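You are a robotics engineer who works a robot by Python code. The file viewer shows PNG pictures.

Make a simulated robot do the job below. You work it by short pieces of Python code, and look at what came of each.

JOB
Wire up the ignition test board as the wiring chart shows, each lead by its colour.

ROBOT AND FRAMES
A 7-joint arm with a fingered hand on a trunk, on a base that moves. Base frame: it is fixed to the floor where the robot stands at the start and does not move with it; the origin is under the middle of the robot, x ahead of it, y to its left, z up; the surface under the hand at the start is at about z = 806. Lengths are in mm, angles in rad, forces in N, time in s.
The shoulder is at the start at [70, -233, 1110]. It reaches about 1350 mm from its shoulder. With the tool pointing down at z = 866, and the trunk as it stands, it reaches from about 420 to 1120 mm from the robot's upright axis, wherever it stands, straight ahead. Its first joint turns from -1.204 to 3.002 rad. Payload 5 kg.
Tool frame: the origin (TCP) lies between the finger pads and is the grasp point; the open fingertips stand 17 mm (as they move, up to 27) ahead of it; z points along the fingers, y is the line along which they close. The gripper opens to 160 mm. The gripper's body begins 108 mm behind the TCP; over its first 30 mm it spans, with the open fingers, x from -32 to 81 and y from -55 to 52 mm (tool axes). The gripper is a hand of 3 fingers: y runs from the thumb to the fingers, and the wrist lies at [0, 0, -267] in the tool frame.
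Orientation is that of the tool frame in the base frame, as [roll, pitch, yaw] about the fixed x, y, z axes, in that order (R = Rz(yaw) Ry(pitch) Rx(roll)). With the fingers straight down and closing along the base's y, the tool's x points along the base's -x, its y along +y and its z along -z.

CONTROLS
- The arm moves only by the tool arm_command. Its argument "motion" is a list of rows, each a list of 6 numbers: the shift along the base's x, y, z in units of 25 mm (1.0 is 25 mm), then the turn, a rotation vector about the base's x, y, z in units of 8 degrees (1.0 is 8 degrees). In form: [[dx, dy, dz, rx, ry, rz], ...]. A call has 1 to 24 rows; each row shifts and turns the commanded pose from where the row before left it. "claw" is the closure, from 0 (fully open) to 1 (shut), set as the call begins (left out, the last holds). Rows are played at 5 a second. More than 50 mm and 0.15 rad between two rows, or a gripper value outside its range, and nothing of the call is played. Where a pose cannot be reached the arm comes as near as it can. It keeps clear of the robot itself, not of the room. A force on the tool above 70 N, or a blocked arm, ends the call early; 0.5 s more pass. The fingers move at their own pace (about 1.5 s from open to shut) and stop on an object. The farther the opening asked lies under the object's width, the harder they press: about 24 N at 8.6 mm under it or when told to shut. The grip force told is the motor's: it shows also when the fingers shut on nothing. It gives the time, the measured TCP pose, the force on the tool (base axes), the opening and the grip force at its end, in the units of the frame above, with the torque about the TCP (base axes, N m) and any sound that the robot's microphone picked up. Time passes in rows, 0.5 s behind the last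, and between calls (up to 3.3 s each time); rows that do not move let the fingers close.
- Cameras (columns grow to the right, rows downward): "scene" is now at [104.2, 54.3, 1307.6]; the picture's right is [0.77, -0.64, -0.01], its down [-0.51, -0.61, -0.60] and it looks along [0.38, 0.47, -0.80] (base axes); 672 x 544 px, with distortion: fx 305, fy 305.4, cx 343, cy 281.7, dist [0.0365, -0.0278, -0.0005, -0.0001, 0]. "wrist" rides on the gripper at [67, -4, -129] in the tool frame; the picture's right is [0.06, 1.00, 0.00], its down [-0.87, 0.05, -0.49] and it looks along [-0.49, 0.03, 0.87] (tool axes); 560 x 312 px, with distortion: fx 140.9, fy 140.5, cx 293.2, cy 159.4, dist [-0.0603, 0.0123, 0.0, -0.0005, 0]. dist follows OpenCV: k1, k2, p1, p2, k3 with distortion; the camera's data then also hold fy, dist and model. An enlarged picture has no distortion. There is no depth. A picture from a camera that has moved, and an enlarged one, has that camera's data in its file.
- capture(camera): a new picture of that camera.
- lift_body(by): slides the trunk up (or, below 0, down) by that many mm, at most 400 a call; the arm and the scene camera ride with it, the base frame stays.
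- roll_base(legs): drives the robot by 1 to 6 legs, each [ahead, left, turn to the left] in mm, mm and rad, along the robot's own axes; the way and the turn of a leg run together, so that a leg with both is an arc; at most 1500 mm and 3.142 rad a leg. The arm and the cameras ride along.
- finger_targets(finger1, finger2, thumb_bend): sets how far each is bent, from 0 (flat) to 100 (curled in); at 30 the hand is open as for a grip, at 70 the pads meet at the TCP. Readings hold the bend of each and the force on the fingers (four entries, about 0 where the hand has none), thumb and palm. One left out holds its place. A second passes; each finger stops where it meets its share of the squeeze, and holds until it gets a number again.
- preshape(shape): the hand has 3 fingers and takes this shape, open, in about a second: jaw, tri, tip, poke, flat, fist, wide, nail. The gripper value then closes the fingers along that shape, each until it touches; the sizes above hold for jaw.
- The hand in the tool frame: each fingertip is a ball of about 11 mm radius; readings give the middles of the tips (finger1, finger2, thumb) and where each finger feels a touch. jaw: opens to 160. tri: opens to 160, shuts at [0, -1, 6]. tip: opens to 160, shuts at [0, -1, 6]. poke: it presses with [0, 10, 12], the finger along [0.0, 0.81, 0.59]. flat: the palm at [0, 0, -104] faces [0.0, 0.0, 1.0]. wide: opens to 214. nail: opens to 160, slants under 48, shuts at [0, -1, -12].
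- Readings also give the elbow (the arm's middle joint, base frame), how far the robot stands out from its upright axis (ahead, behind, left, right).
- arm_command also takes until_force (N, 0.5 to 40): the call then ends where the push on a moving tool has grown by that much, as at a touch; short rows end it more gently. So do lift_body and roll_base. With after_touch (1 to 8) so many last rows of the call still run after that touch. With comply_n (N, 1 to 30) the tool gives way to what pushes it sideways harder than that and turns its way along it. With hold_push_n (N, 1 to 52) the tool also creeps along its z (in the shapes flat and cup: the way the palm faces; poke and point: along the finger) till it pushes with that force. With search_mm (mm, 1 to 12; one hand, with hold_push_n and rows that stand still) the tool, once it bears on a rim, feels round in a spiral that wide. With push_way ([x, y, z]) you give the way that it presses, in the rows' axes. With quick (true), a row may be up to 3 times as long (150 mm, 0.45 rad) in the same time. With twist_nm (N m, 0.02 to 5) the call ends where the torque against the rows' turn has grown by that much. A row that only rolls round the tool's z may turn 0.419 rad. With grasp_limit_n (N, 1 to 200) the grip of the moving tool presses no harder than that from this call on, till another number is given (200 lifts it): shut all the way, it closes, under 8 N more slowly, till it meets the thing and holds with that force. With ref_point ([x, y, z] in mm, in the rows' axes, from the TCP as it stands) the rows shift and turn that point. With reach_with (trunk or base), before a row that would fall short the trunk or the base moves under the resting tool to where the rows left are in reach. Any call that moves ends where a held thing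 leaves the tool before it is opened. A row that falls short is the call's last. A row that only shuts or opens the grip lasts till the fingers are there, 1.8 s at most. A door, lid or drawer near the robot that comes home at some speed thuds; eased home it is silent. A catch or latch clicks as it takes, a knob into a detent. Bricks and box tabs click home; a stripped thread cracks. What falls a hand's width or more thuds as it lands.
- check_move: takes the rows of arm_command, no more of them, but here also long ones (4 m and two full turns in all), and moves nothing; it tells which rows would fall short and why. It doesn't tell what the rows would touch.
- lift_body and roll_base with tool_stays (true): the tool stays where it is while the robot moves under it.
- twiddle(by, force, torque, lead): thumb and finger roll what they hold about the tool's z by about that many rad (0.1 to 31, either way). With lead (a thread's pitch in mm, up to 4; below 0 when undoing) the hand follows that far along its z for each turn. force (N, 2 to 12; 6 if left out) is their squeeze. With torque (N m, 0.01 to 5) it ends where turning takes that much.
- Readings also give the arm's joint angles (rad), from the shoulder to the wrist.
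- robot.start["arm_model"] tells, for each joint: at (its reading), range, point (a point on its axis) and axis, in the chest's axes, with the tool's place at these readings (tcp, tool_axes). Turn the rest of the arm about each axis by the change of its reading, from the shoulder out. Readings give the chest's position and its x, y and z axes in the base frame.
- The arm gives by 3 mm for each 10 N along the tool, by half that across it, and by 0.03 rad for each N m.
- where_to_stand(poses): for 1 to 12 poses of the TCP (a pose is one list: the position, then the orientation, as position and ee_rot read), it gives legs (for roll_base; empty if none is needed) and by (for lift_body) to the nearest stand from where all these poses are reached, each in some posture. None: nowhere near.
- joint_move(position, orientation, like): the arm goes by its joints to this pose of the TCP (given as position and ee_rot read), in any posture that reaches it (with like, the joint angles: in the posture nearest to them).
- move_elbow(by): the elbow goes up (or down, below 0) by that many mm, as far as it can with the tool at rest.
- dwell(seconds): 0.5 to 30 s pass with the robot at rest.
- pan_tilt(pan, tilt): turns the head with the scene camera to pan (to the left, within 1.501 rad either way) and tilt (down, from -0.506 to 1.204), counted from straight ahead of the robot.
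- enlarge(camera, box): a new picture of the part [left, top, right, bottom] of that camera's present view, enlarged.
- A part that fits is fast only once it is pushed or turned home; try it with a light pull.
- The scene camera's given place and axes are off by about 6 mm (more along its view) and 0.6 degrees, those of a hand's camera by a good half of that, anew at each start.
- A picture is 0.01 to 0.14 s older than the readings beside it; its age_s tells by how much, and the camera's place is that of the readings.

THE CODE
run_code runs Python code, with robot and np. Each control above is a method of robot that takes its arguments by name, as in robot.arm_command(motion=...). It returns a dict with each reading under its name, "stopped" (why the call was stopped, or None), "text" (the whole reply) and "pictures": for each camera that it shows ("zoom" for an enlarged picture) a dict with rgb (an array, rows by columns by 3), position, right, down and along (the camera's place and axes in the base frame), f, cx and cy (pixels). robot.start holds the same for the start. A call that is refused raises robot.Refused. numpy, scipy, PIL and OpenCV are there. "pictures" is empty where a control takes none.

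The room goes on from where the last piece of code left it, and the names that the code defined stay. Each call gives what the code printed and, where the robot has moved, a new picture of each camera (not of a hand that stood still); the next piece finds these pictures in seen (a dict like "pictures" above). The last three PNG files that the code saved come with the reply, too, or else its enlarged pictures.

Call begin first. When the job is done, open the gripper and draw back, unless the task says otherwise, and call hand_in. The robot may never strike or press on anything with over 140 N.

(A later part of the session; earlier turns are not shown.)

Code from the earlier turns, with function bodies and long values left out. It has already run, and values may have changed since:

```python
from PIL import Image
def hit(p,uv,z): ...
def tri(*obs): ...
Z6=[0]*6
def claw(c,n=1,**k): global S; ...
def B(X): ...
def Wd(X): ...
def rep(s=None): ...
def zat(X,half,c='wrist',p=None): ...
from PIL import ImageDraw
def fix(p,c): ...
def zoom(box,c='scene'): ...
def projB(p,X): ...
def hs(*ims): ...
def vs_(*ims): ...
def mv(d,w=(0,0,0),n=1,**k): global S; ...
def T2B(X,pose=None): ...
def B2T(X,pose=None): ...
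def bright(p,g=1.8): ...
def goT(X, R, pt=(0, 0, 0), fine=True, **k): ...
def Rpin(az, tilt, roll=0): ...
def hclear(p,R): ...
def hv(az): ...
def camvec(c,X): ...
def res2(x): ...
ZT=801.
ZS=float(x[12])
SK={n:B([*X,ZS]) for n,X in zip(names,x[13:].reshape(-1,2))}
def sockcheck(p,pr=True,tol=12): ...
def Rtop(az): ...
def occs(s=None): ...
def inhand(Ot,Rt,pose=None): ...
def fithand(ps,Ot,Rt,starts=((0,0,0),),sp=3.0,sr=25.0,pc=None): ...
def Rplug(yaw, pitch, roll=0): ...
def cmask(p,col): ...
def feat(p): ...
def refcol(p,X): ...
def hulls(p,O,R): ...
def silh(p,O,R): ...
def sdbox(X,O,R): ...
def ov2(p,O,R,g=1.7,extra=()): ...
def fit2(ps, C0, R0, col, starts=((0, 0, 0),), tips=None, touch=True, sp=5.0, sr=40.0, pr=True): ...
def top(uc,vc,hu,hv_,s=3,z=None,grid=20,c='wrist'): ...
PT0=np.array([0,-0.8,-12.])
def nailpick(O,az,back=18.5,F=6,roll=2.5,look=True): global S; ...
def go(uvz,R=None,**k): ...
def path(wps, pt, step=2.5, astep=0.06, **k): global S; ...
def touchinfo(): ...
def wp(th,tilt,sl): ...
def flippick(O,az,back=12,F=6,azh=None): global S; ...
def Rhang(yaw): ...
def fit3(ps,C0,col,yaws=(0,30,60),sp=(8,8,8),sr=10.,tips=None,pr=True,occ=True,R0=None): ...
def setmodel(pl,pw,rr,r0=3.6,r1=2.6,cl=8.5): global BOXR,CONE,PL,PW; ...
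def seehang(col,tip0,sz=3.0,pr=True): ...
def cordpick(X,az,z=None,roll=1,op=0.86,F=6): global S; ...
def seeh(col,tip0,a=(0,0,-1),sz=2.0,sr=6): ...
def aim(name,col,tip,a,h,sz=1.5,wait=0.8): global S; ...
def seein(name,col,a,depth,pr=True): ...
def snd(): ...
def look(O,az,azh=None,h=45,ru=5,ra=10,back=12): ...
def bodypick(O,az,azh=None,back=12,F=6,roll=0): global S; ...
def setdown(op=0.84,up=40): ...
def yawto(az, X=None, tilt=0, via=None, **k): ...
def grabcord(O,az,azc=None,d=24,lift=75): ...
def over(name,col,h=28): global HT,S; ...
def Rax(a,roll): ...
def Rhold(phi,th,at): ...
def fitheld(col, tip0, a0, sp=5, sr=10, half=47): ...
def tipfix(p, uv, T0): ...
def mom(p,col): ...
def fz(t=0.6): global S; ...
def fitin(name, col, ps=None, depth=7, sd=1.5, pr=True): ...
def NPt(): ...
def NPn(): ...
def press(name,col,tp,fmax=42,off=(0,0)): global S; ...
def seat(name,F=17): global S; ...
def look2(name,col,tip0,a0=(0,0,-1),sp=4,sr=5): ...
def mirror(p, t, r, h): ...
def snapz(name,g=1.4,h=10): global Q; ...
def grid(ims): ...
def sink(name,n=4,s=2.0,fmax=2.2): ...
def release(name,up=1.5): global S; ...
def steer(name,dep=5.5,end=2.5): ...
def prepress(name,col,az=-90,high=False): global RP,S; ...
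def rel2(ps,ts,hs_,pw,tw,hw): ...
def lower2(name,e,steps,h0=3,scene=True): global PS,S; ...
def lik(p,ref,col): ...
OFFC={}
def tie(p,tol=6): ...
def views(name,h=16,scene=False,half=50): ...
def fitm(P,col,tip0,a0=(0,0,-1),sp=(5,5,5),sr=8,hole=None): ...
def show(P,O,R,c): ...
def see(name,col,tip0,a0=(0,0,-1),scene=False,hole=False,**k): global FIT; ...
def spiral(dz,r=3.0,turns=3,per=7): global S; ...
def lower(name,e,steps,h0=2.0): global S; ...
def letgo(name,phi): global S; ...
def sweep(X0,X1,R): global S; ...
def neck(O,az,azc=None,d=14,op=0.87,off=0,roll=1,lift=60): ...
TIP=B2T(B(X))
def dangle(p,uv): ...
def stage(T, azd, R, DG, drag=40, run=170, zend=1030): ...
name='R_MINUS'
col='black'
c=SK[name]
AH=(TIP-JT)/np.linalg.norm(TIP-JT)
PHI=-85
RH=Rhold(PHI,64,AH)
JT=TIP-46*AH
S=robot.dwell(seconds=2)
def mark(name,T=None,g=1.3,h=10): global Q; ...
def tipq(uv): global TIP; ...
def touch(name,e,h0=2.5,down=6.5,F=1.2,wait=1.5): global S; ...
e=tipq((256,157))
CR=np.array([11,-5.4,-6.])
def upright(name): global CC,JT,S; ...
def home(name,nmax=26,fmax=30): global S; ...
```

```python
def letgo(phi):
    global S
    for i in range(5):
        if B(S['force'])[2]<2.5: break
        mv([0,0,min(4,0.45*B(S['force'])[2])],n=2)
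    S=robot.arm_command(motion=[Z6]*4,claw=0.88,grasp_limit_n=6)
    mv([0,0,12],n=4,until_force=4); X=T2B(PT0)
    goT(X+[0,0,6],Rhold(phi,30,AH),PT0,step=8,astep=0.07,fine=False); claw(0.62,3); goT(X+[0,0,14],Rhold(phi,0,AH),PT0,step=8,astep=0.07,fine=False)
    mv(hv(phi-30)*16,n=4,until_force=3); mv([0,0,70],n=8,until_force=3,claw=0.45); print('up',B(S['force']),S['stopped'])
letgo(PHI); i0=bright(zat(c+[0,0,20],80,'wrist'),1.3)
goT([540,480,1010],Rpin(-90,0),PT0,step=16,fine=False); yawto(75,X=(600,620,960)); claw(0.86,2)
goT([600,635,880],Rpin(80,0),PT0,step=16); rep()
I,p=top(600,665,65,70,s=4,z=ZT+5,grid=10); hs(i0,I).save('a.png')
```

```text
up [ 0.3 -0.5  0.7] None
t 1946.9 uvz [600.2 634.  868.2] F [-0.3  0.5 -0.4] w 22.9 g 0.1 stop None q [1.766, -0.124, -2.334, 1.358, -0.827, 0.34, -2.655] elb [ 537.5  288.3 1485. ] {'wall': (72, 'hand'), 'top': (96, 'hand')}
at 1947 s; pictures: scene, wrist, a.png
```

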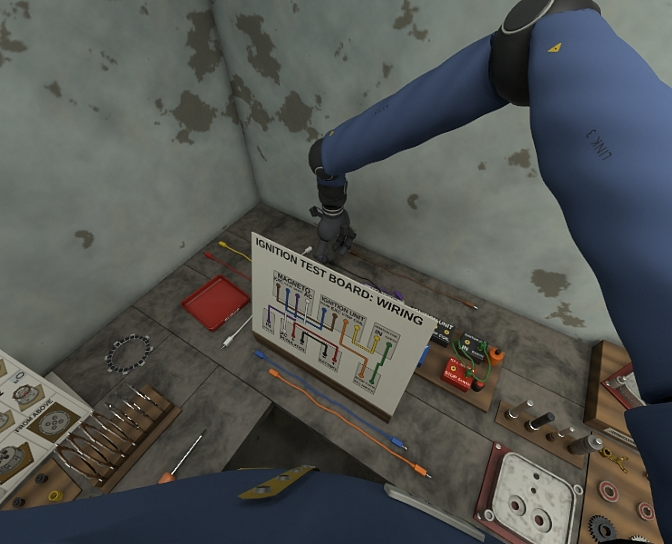

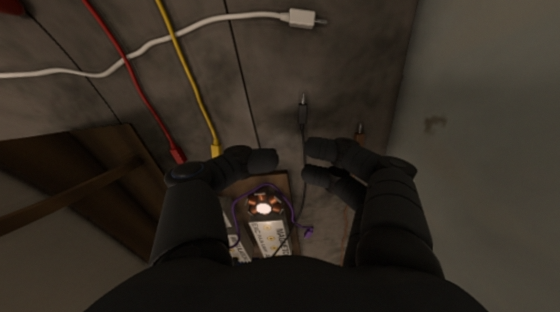

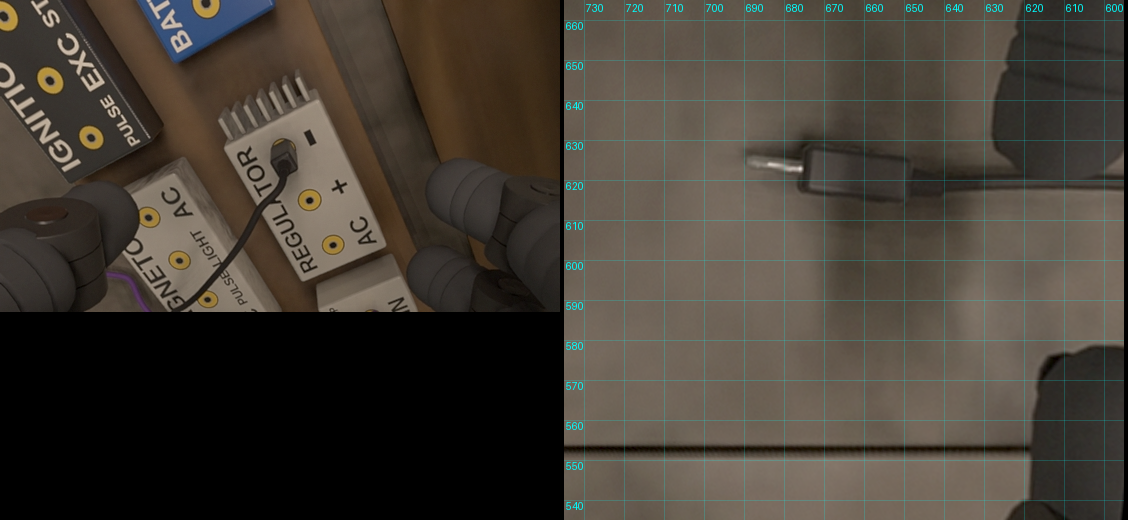

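```python
O,az=look(np.array([623,675,ZT+6.]),84,85,back=40); i1=IMP
i2=neck(O,az,88); 
goT([560,540,1010],Rpin(30,0),PT0,step=14,astep=0.1,fine=False); goT([450,370,1190],Rpin(-10,0),PT0,step=14,fine=False); rep()
S=robot.dwell(seconds=1); ps=zat(T2B([35,-15,0]),35,'scene'); pw=zoom([235,90,345,180],'wrist')
hs(vs_(i2,bright(pw,1.5)),bright(ps,1.3)).save('a.png')
```

```text
plug [623.3 674.2 807. ] 80.1 48
down -0.6
shut 0.0 [[15.3, 6.2, -12.3], [-15.0, 4.7, -12.4], [-0.6, -10.2, -12.9]] [None, [-14.9, 6.1, -1.0], [0.0, -9.8, -1.6]] [0.2, 0.4, 0.0, 0.1, 2.5, 0.0]
t 1966.8 uvz [ 450.8  366.7 1179.3] F [-0.6 -0.5  0.3] w 0.0 g 11.9 stop None q [2.121, 0.442, -1.894, 2.224, -1.211, 0.346, -0.86] elb [ 549.5  -30.4 1664.7] {'chart': (84, 'hand')}
at 1968 s; pictures: scene, wrist, a.png
```

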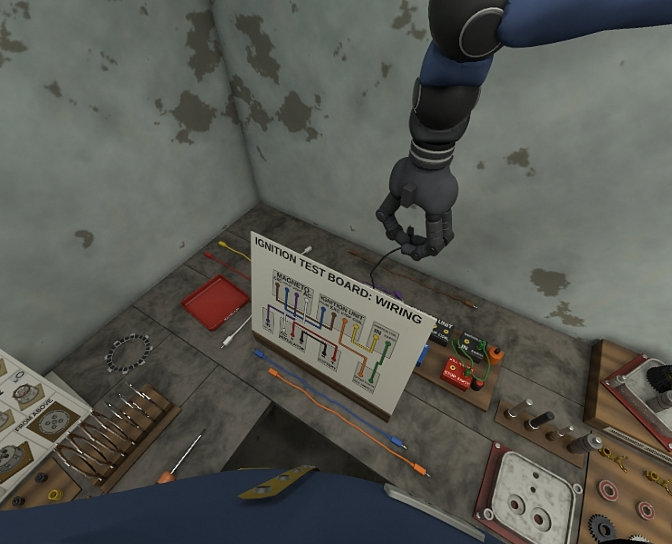

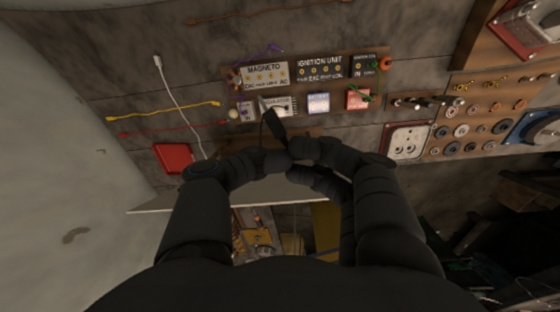

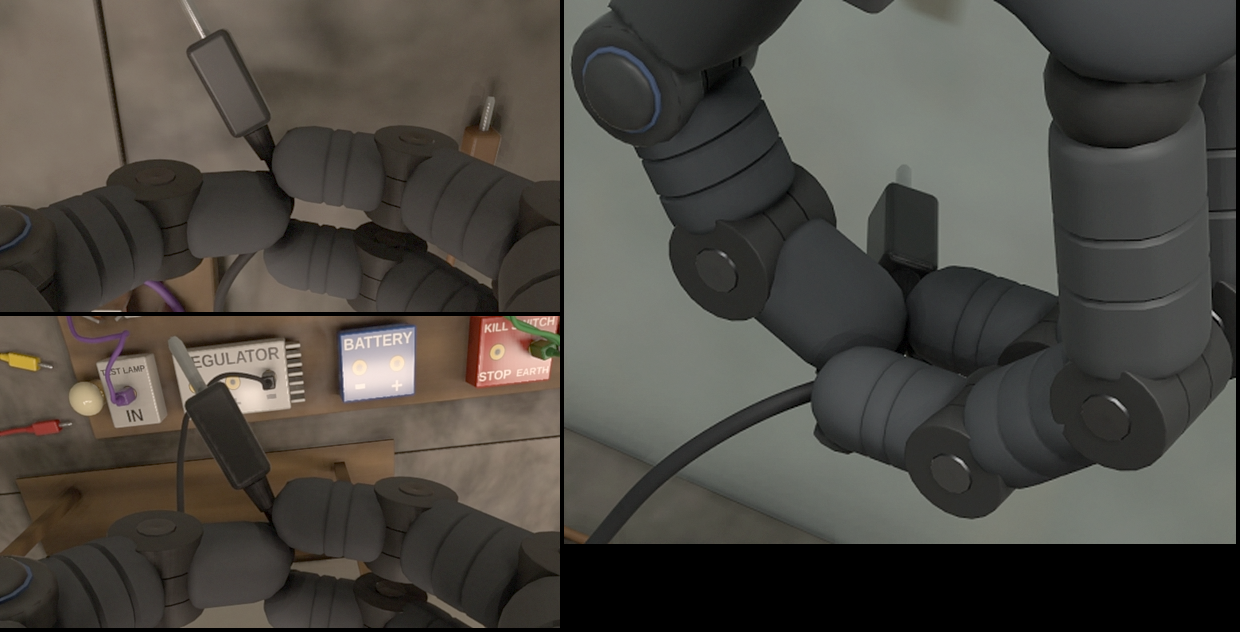

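```python
def settip(ps,us,pw,uw):
    global TIP,AH
    X,res=tri((ps,us),(pw,uw)); TIP=B2T(B(X)); AH=(TIP-CR)/np.linalg.norm(TIP-CR); print('held tip',TIP,res,np.linalg.norm(TIP-CR))
settip(ps,(340,168),pw,(173,25))
goT([430,330,1060],Rpin(-10,0),PT0,step=12,fine=False); goT([425,310,960],Rpin(-10,0),PT0,step=10,fine=False); rep()
def approach(nm,phi,th=63,h=6):
    global name,c,PHI,RH,S
    name=nm; c=SK[nm]; PHI=phi; RH=Rhold(phi,th,AH); print(hclear(Wd(c+[0,0,30])-RH@CR,RH),'cam',B(Wd(c+[0,0,30])+RH@([67,-4,-129]-CR)))
    goT(c+[0,0,110],Rhold(phi,30,AH),CR,step=12,astep=0.08,fine=False); goT(c+[0,0,35],RH,TIP,step=10,astep=0.08,fine=False); goT(c+[0,0,h],RH,TIP,step=5); S=robot.dwell(seconds=2.5); rep(); mark(nm).save('a.png')
goT([440,310,960],Rpin(-80,0),PT0,step=12,astep=0.1,fine=False)
approach('B_MINUS',-103)
```

```text
held tip [ 58.2 -30.2  -3.6] [0.8 0.8] 53.33512914199627
t 1973.3 uvz [425.7 307.7 948.2] F [ 0.5  0.  -0.8] w 0.0 g 12.0 stop None q [1.81, 0.445, -2.112, 2.286, -1.108, -0.112, -0.859] elb [ 603.4  -13.5 1507.1] {'wall': (71, 'upper'), 'chart': (22, 'hand')}
(44, 'shafts', 0) cam [392.5 177.4 890.3]
t 1987.8 uvz [457.7 331.4 911. ] F [0.6 0.1 0.1] w 0.0 g 11.8 stop None q [1.105, 1.105, -1.986, 2.307, 0.206, -0.333, -0.143] elb [ 449.7 -363.2 1256.6] {'chart': (71, 'hand'), 'top': (88, 'hand'), 'shafts': (75, 'wrist')}
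[270.  97.] [278. 140.] []
at 1988 s; pictures: scene, wrist, a.png
```

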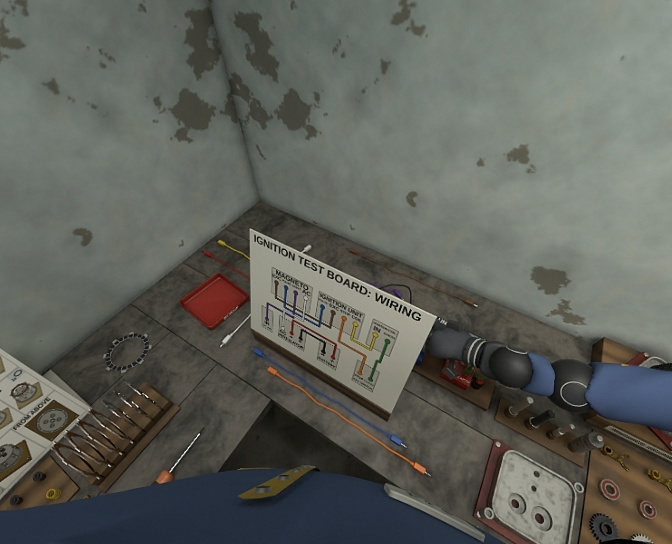

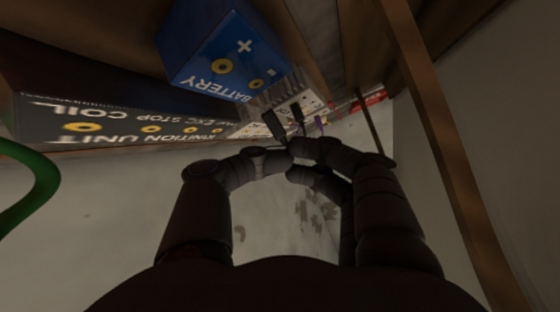

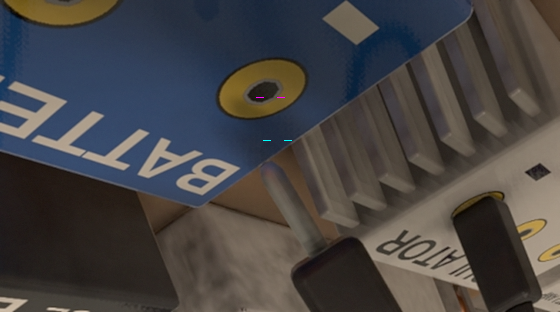

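```python
def retie(uv):
    # tie the picture to the hole's pixel
    d=B(hit(Q,uv,ZS))-SK[name]; d[2]=0; Q['position']=Q['position']-Wd(d); OFFC['wrist']=OFFC.get('wrist',np.zeros(3))+d; print('off',OFFC['wrist'])
def tipq(uv,hole=None):
    global TIP
    if hole is not None: retie(hole)
    q=dict(Q); q['position']=Q['position']+Wd(OFFC['wrist']); TIP=tipfix(q,uv,TIP); e=T2B(TIP)-SK[name]-OFFC['wrist']; print('TIP',TIP,'e',e); return e
def mark(name,g=1.3,h=10):
    global Q
    Q=tie(zat(SK[name]+[0,0,h],47,'wrist')); I=bright(Q,g); d=ImageDraw.Draw(I)
    for X,cl in ((SK[name],(255,0,255)),(T2B(TIP)-OFFC['wrist'],(0,255,255))):
        x,y=projB(Q,X)[0]; d.line([x-22,y,x-14,y],fill=cl); d.line([x+14,y,x+22,y],fill=cl); print(np.round([x,y]),end=' ')
    print(Q['rings']); return I
e=tipq((267,165),(263,91)); e2=mirror(Q,(267,165),(210,18),(263,91))
touch(name,(e+e2)/2)
```

```text
off [-1.4 -0.9  0. ]
TIP [ 55.1 -30.3  -3.9] e [4.4 1.1 8.7]
tip-hole [ 2.1 -3.1 11.2] tool [ 54.6 -29.9  -8.2]
[264.  89.] [277.  94.] []
tip z [-0.8  1.5 -4. ] True [-0.4  0.7  1.1]
[265.  90.] [262.  71.] []
at 1995 s; pictures: scene, wrist, a.png
```

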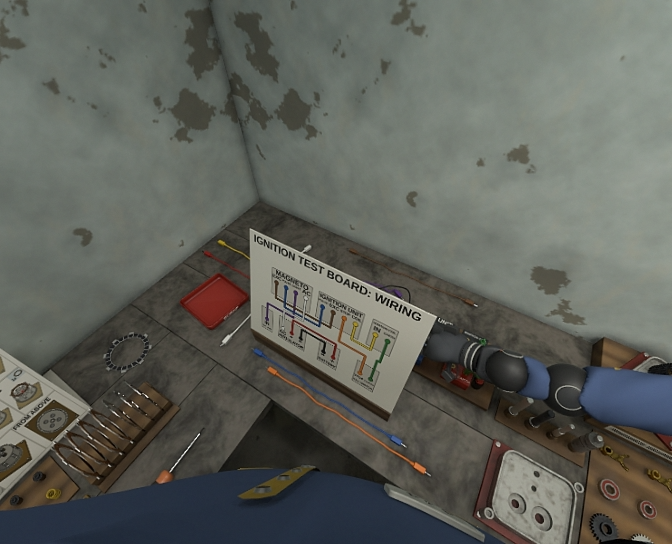

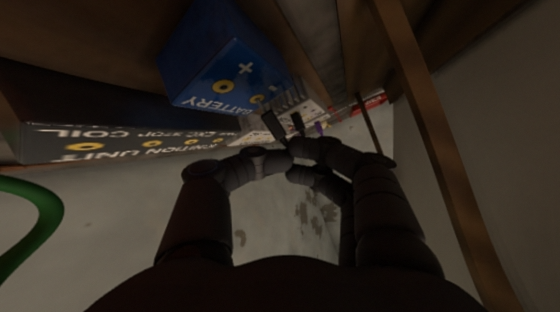

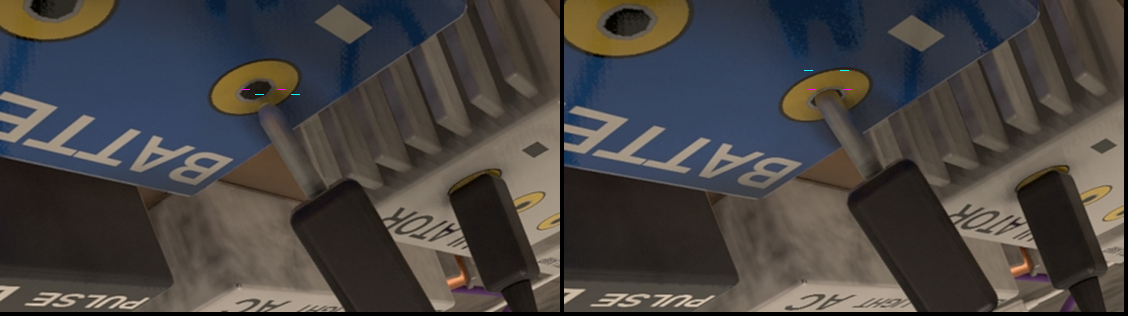

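```python
def finish():
    upright(name); ok=home(name)
    if ok:
        DONE[name]=col; I=Image.open('a.png').copy(); letgo(PHI); rep(); return I
DONE={'LAMP':'purple','C_EARTH':'green','K_EARTH':'green','R_MINUS':'black'}
I=finish()
if I:
    goT([500,400,1030],Rpin(-90,0),PT0,step=14,fine=False); J,p=top(520,380,170,200,s=2.5,z=ZS-15,grid=20); vs_(I,J).save('a.png')
```

```text
JT [13.7 -6.9 -6.1] r0 [ 3.6 21.9 39.3] [ 1.  16.8 41.1]F2.2 [ 2.7 13.6 41.5]F4.5 [ 0.9  8.7 42.1]F3.1 [ 2.3  3.9 44. ]F-0.7 [-1.1  0.9 43.9]F0.6
B_MINUS SNAP 42/1 41/4 40/4 37/4 37/7 36/8 36/10 34/10 32/13 31/15 29/8 seat 12 [ 1.1  2.8 28.2] [ 1.2  0.5 12.1]
up [ 0.4 -0.7  0.2] None
t 2026.6 uvz [438.8 288.3 980.2] F [ 0.4 -0.7  0.2] w 88.3 g 0.0 stop None q [1.766, 0.553, -1.974, 2.314, -1.239, -0.077, 1.201] elb [ 603.7  -74.4 1484. ] {'wall': (73, 'upper'), 'chart': (29, 'hand')}
at 2029 s; pictures: scene, wrist, a.png
```

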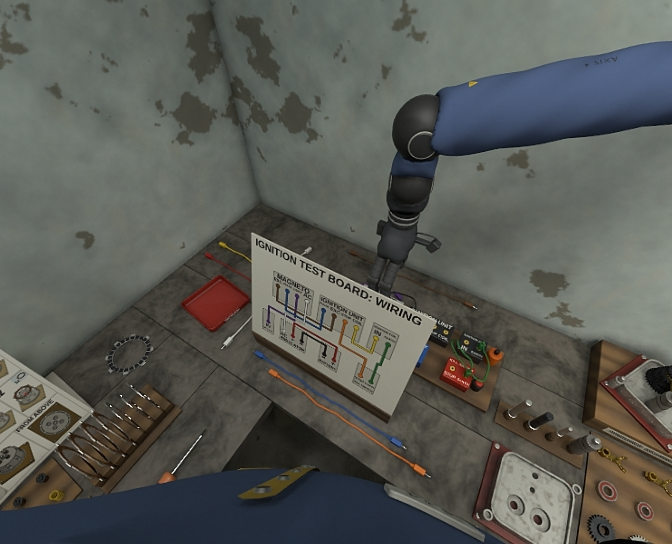

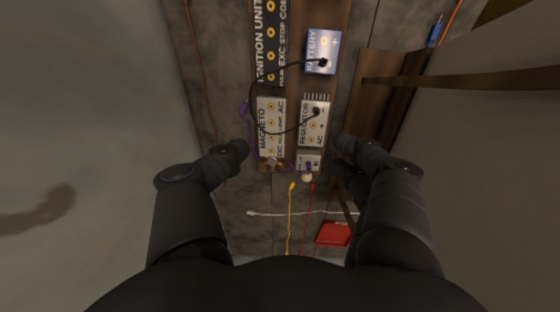

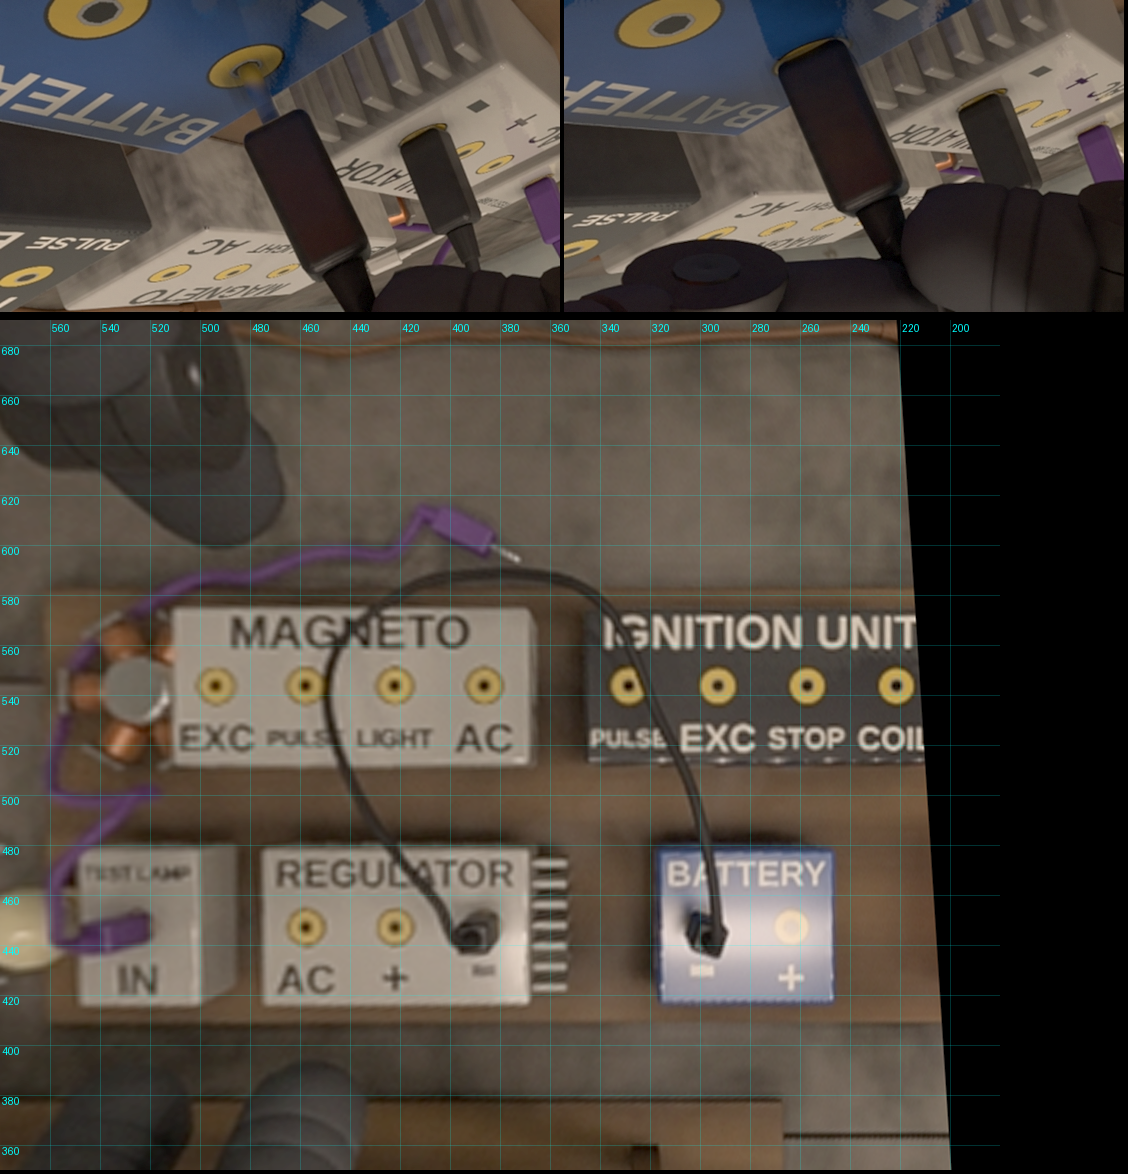

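```python
p1=p; claw(0.8,3); goT([552,440,960],Rpin(-10,0),PT0,step=14,astep=0.1,fine=False); goT([552,443,905],Rpin(-10,0),PT0,step=10)
I,p=top(550,425,55,70,s=4,z=ZS+3,grid=10); I.save('a.png'); rep()
```

```text
t 2036.9 uvz [551.6 439.6 893. ] F [ 0.5  1.2 -0.1] w 31.5 g 0.0 stop None q [1.738, 0.276, -2.143, 1.834, -1.026, 0.019, -1.1] elb [ 608.2   80.9 1480.7] {'wall': (68, 'upper')}
at 2037 s; pictures: scene, wrist, a.png
```

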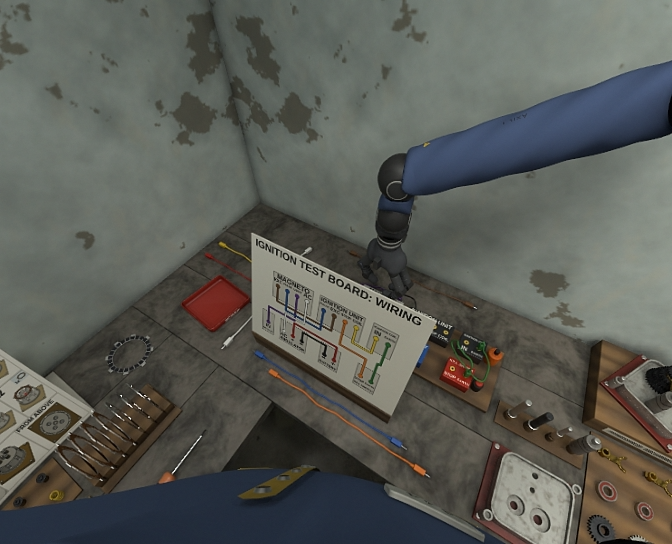

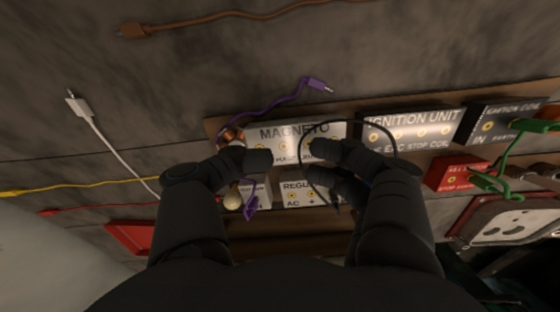

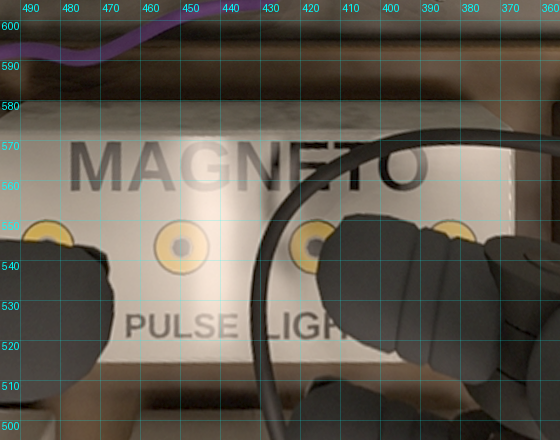

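```python
R=Rpin(-10,0); goT([548,430,900],R,PT0,step=8,fine=False); goT([548,430,874],R,PT0,step=6); S=robot.arm_command(motion=[Z6]*4,claw=1.0,grasp_limit_n=4)
i0=bright(zoom([205,90,385,210],'wrist'),1.5)
for a,tl in ((25,0),(50,8),(75,18),(100,28),(125,34)):
    goT([449+100*np.cos(np.radians(a)),422,880+100*np.sin(np.radians(a))],Rpin(-10,tl),PT0,step=8,fine=False,until_force=5)
    if S['stopped']: break
rep(); i1=bright(zoom([175,40,415,200],'wrist'),1.5)
claw(0.5,4); mv([25,0,35],n=6,until_force=3); goT([490,400,1040],Rpin(-10,0),PT0,step=12,fine=False)
J,p=top(480,380,150,200,s=2.5,z=ZS+10,grid=20); vs_(hs(i0,i1),J).save('a.png')
```

```text
STOPPED stopped in row 6: the force on the tool changed by as much as was asked; the commanded pos
t 2048.2 uvz [476.4 422.4 963.6] F [-0.1 -1.7 -4.7] w 0.0 g 4.0 stop stopped in row 6: the force on the tool changed by as much as was asked; the commanded pose now lies on the row's line, as far along as the tool got q [1.773, 0.391, -2.051, 1.932, -1.002, 0.297, -1.101] elb [ 608.9   13.6 1496.6] {'wall': (65, 'upper')}
at 2053 s; pictures: scene, wrist, a.png
```

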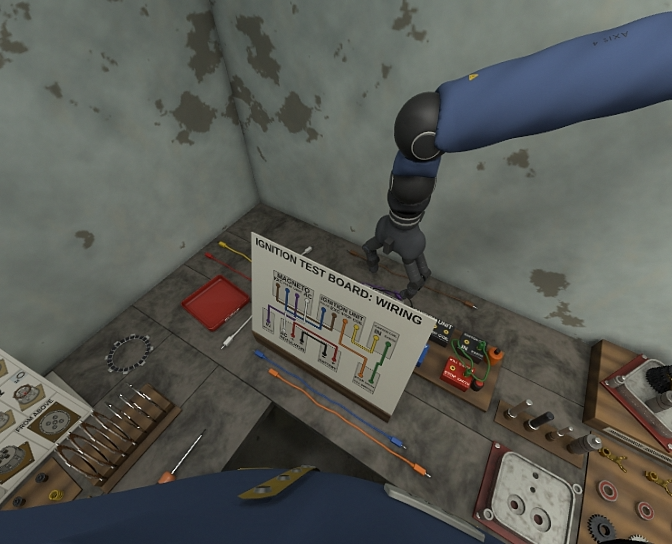

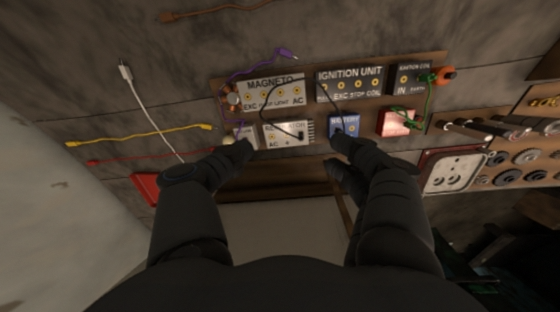

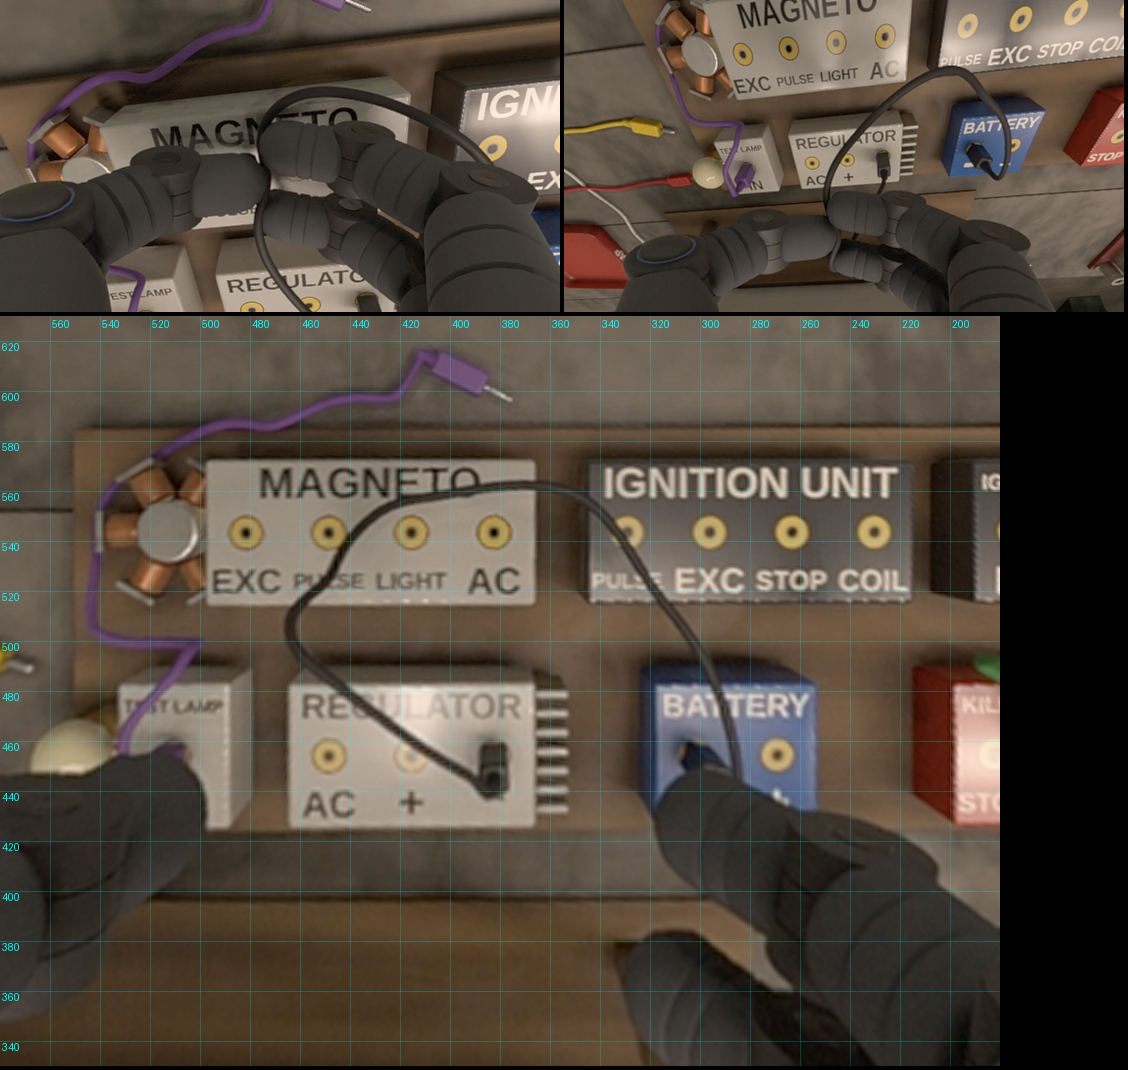

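```python
claw(0.8,3); R=Rpin(-90,0); goT([561,378,960],R,PT0,step=14,astep=0.1,fine=False); goT([561,378,866],R,PT0,step=8); S=robot.arm_command(motion=[Z6]*4,claw=1.0,grasp_limit_n=4)
i0=bright(zoom([205,90,385,210],'wrist'),1.5)
for a,tl in ((20,0),(48,8),(75,18),(100,26),(125,32)):
    goT([449+108*np.cos(np.radians(a)),370,880+108*np.sin(np.radians(a))],Rpin(-90,0,tl),PT0,step=8,fine=False,until_force=3.5)
    if S['stopped']: break
rep(); grid([i0,bright(zoom([175,60,415,220],'wrist'),1.5)])
```

```text
t 2077.0 uvz [379.9 371.4 957.2] F [-0.1  0.5 -0.3] w 0.0 g 4.1 stop None q [1.625, 0.494, -1.915, 2.016, -1.101, 0.443, 0.309] elb [ 616.6  -36.8 1410.9] {'wall': (62, 'upper'), 'chart': (21, 'hand')}
at 2077 s; pictures: scene, wrist, a.png
```

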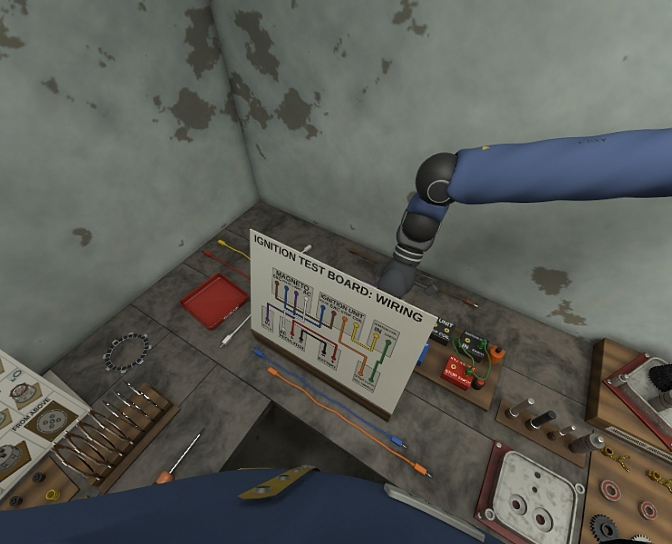

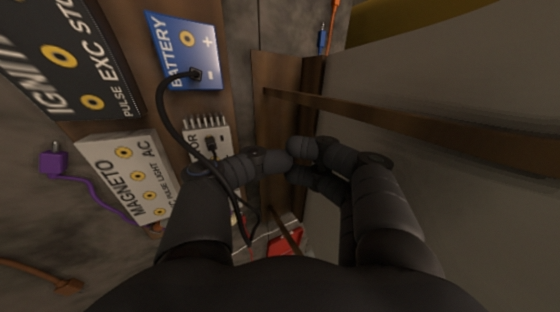

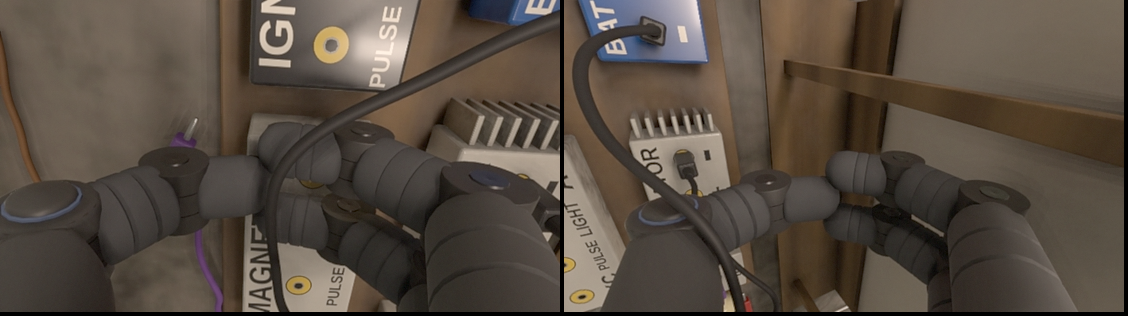

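```python
for a,tl in ((100,22),(70,10),(45,0)): goT([449+100*np.cos(np.radians(a)),370,880+90*np.sin(np.radians(a))],Rpin(-90,0,tl),PT0,step=8,fine=False,until_force=3.5)
claw(0.35,4); mv([10,0,80],n=8,until_force=3); print(S['stopped'])
S=robot.arm_command(motion=[Z6],grasp_limit_n=6); goT([590,400,1020],Rpin(-90,0),PT0,step=12,fine=False,until_force=3); rep()
J,p=top(560,400,150,170,s=3,z=ZT+6,grid=20); J.save('a.png')
```

```text
None
t 2095.9 uvz [ 591.1  398.7 1008.6] F [0.5 0.1 0.4] w 101.6 g 0.2 stop None q [1.808, 0.424, -1.97, 1.887, -1.222, 0.106, 0.211] elb [ 605.8   -1.3 1517.3] {'wall': (70, 'upper')}
at 2096 s; pictures: scene, wrist, a.png
```

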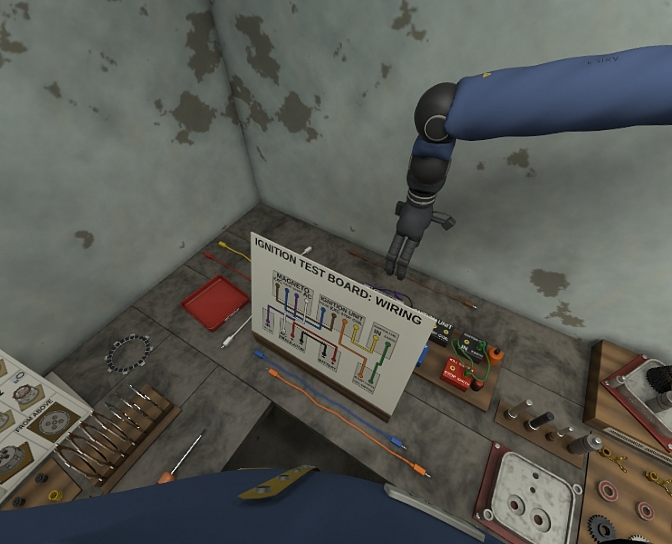

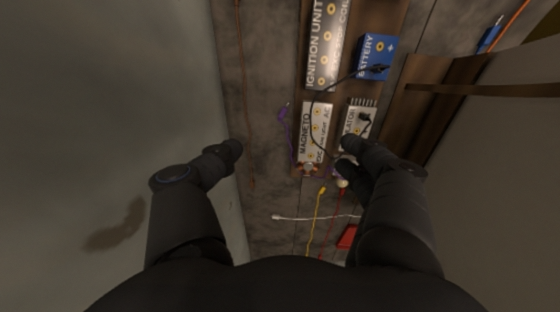

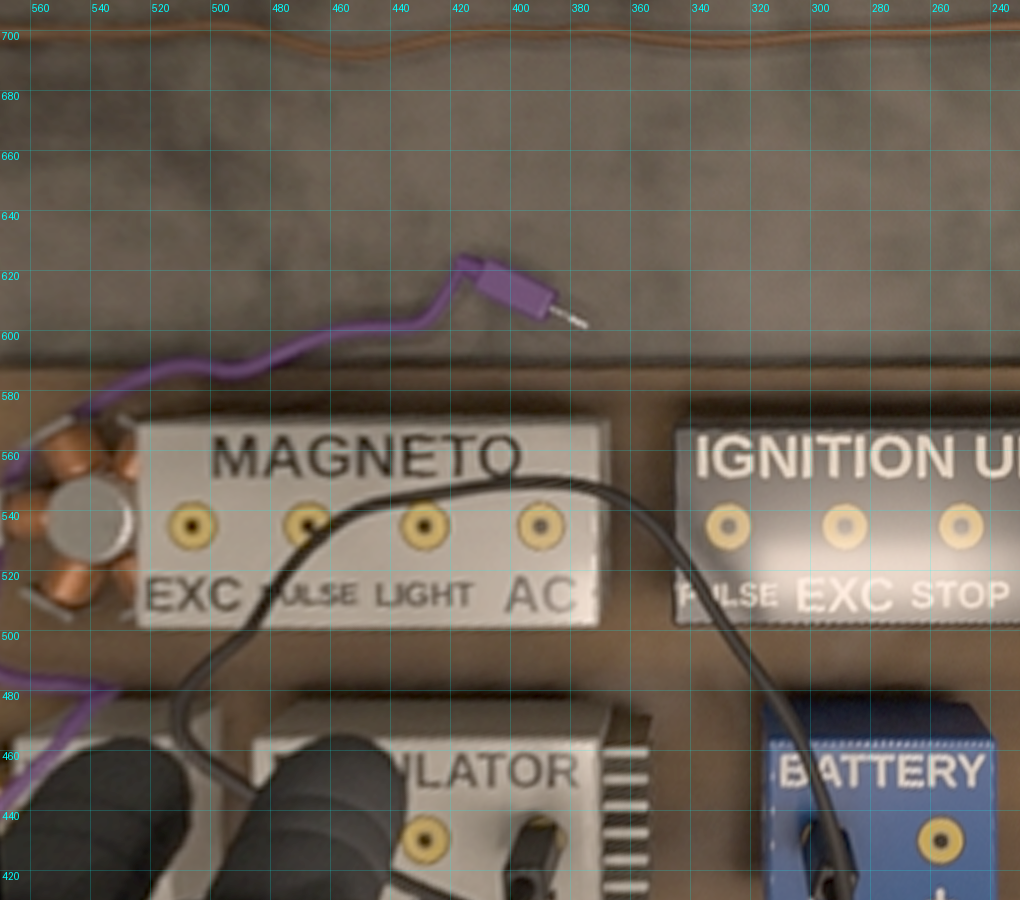

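```python
S=robot.preshape(shape='jaw'); claw(0.56,3); yawto(-188,X=(620,430,980))
R=Rpin(-188,0,16); TT=np.array(S['fingertips'][2]); print([B(R@(np.array(t)-TT))+[600,410,813] for t in S['fingertips']])
sweep((600,410),(640,408),R)
goT([630,420,960],Rpin(-150,0),PT0,step=14,fine=False); S=robot.preshape(shape='nail'); claw(0.84,3)
goT([645,415,900],Rpin(-130,0),PT0,step=14)
I,p=top(645,410,60,75,s=4,z=ZT+5,grid=10); I.save('a.png'); rep()
```

```text
[array([597.5, 500.9, 838.1]), array([626.6, 495.8, 837.9]), array([600., 410., 813.])]
down 814.2 True
[639.2 407.3 815.2] None
t 2121.9 uvz [644.  412.6 887.7] F [ 0.4 -0.2  0.3] w 27.8 g 0.1 stop None q [1.702, 0.351, -2.119, 1.679, -1.058, 0.068, 0.787] elb [ 611.    41.2 1459.2] {'wall': (41, 'hand'), 'top': (116, 'hand')}
at 2122 s; pictures: scene, wrist, a.png
```

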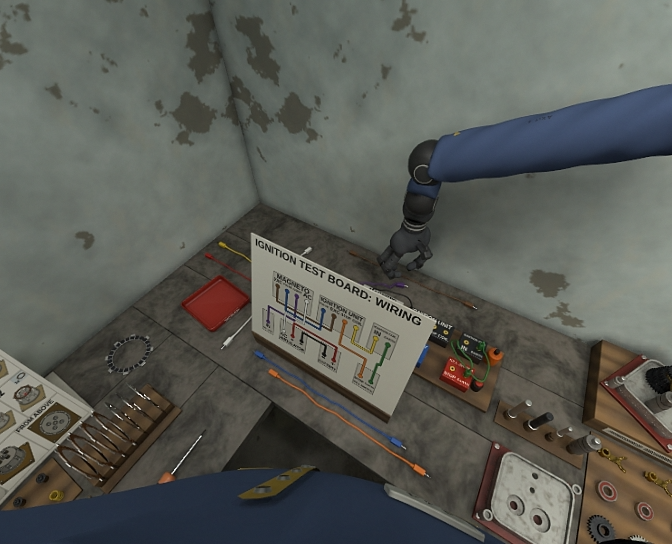

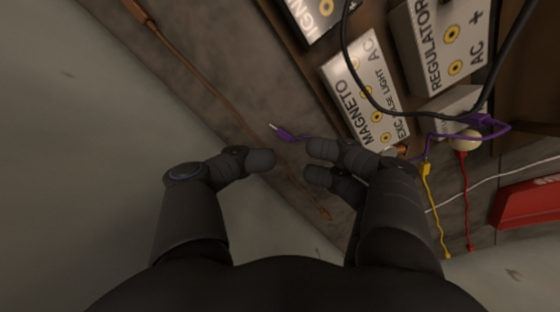

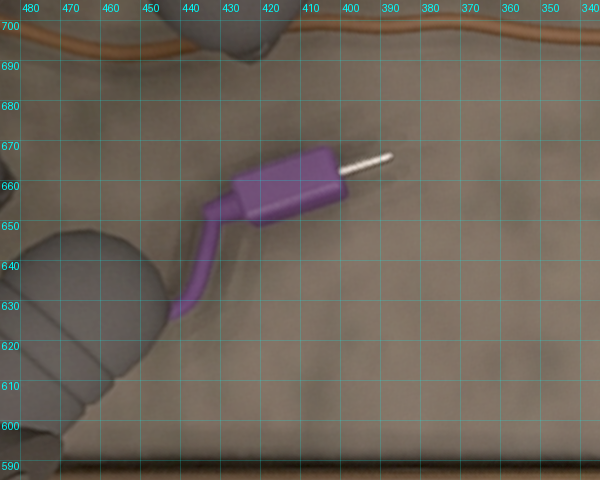

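```python
goT([641,438,870],Rpin(-45,0),PT0,step=12,astep=0.1)
cordpick([640.5,439],-45,ZT,op=0.87,F=12,roll=3); i0=bright(zoom([235,100,345,190],'wrist'),1.7)
mv([-10,10,70],n=9); grid([i0,bright(zoom([235,100,345,190],'wrist'),1.7)]); rep()
```

```text
down -0.8
shut 0.1 [[15.3, 5.1, -10.8], [-15.4, 5.8, -10.7], [-0.2, -11.4, -13.2]] [[13.3, -2.2, -7.7], None, [-0.1, -11.7, -0.7]] [1.3, 0.1, 0.1, 0.1, 3.5, 0.0]
t 2135.3 uvz [629.5 447.  870.3] F [ 0.   1.2 -0.5] w 0.1 g 5.5 stop None q [1.634, 0.253, -2.133, 1.567, -1.058, 0.099, -0.698] elb [ 605.2   94.5 1451.3] {'wall': (40, 'hand'), 'top': (94, 'hand')}
at 2135 s; pictures: scene, wrist, a.png
```

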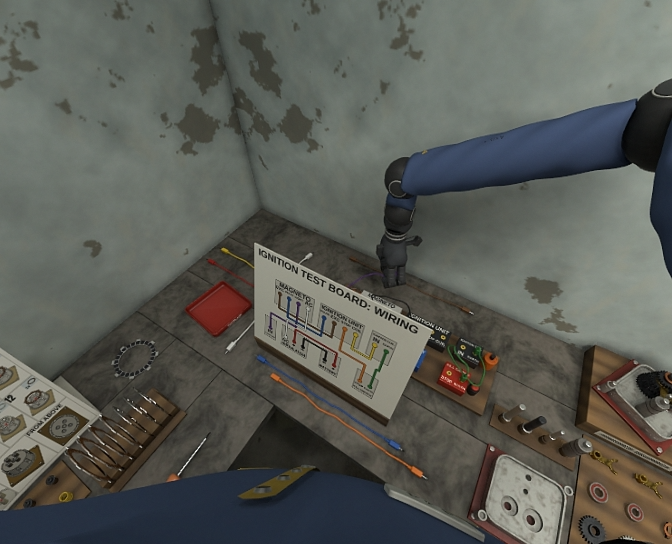

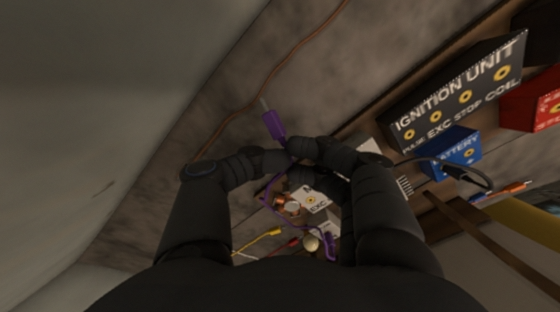

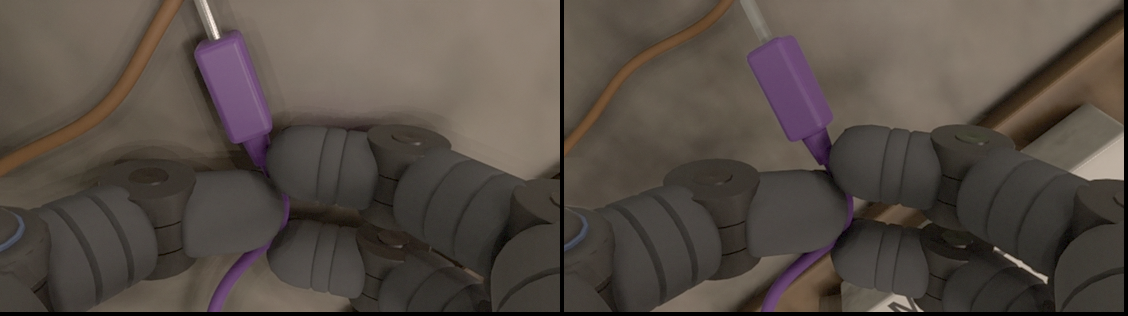

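```python
def showheld(X,az=-10):
    global S,ps,pw
    goT(X,Rpin(az,0),PT0,step=14,astep=0.1,fine=False); S=robot.dwell(seconds=1.5); ps=zat(T2B([45,-20,0]),28,'scene'); pw=zoom([225,80,335,170],'wrist')
    hs(bright(pw,1.5),bright(ps,1.3).crop((0,0,672,400))).save('a.png'); rep()
col='purple'; showheld([590,450,1050])
```

```text
t 2140.5 uvz [ 589.6  449.7 1035.8] F [-0.5 -1.4 -0.4] w 0.1 g 12.2 stop None q [1.895, 0.295, -2.093, 1.82, -1.094, 0.194, -1.129] elb [ 589.7   65.1 1587.1] {'wall': (70, 'hand')}
at 2140 s; pictures: scene, wrist, a.png
```

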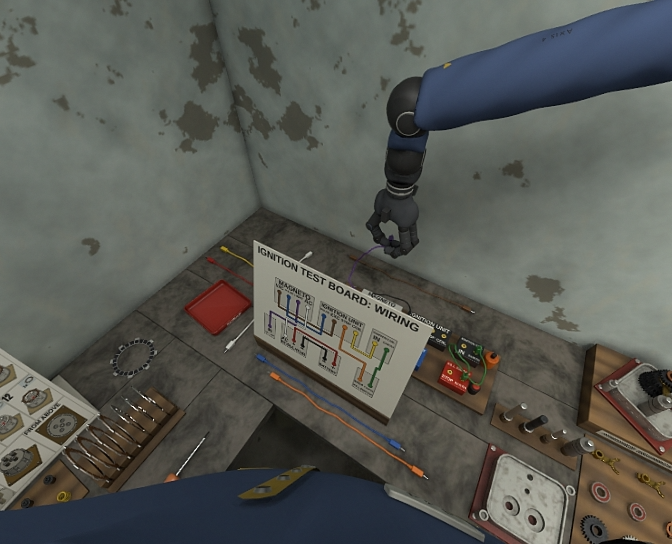

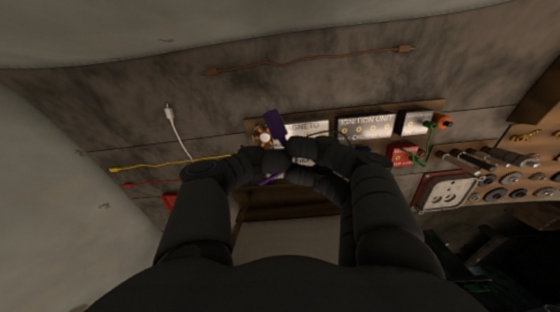

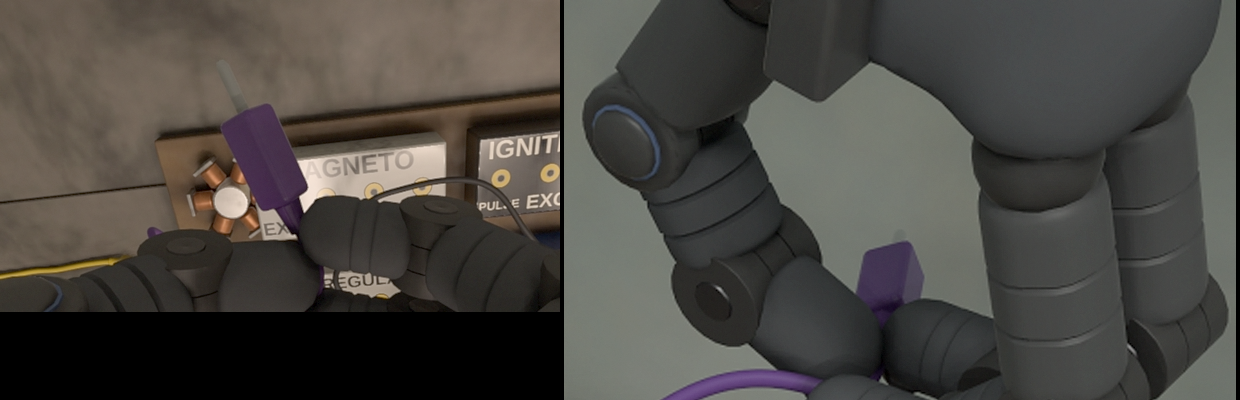

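```python
settip(ps,(336,232),pw,(223,64))
goT([640,470,950],Rpin(-120,0),PT0,step=12,astep=0.1,fine=False)
approach('M_LIGHT',-120)
```

```text
held tip [ 55.3 -27.6   0.2] [1. 1.] 49.90231913274012
(65, 'chart', 0) cam [451.7 315.7 889.9]
t 2154.6 uvz [555.4 439.9 909.3] F [-0.4  0.3 -0.3] w 0.1 g 11.8 stop None q [1.038, 0.843, -1.848, 2.145, 0.295, -0.674, -0.033] elb [ 507.8 -243.9 1201.9] {'chart': (58, 'hand'), 'top': (87, 'hand'), 'plinth': (118, 'fore'), 'shafts': (102, 'fore')}
[268.  98.] [269. 140.] ['M_EXC']
at 2155 s; pictures: scene, wrist, a.png
```

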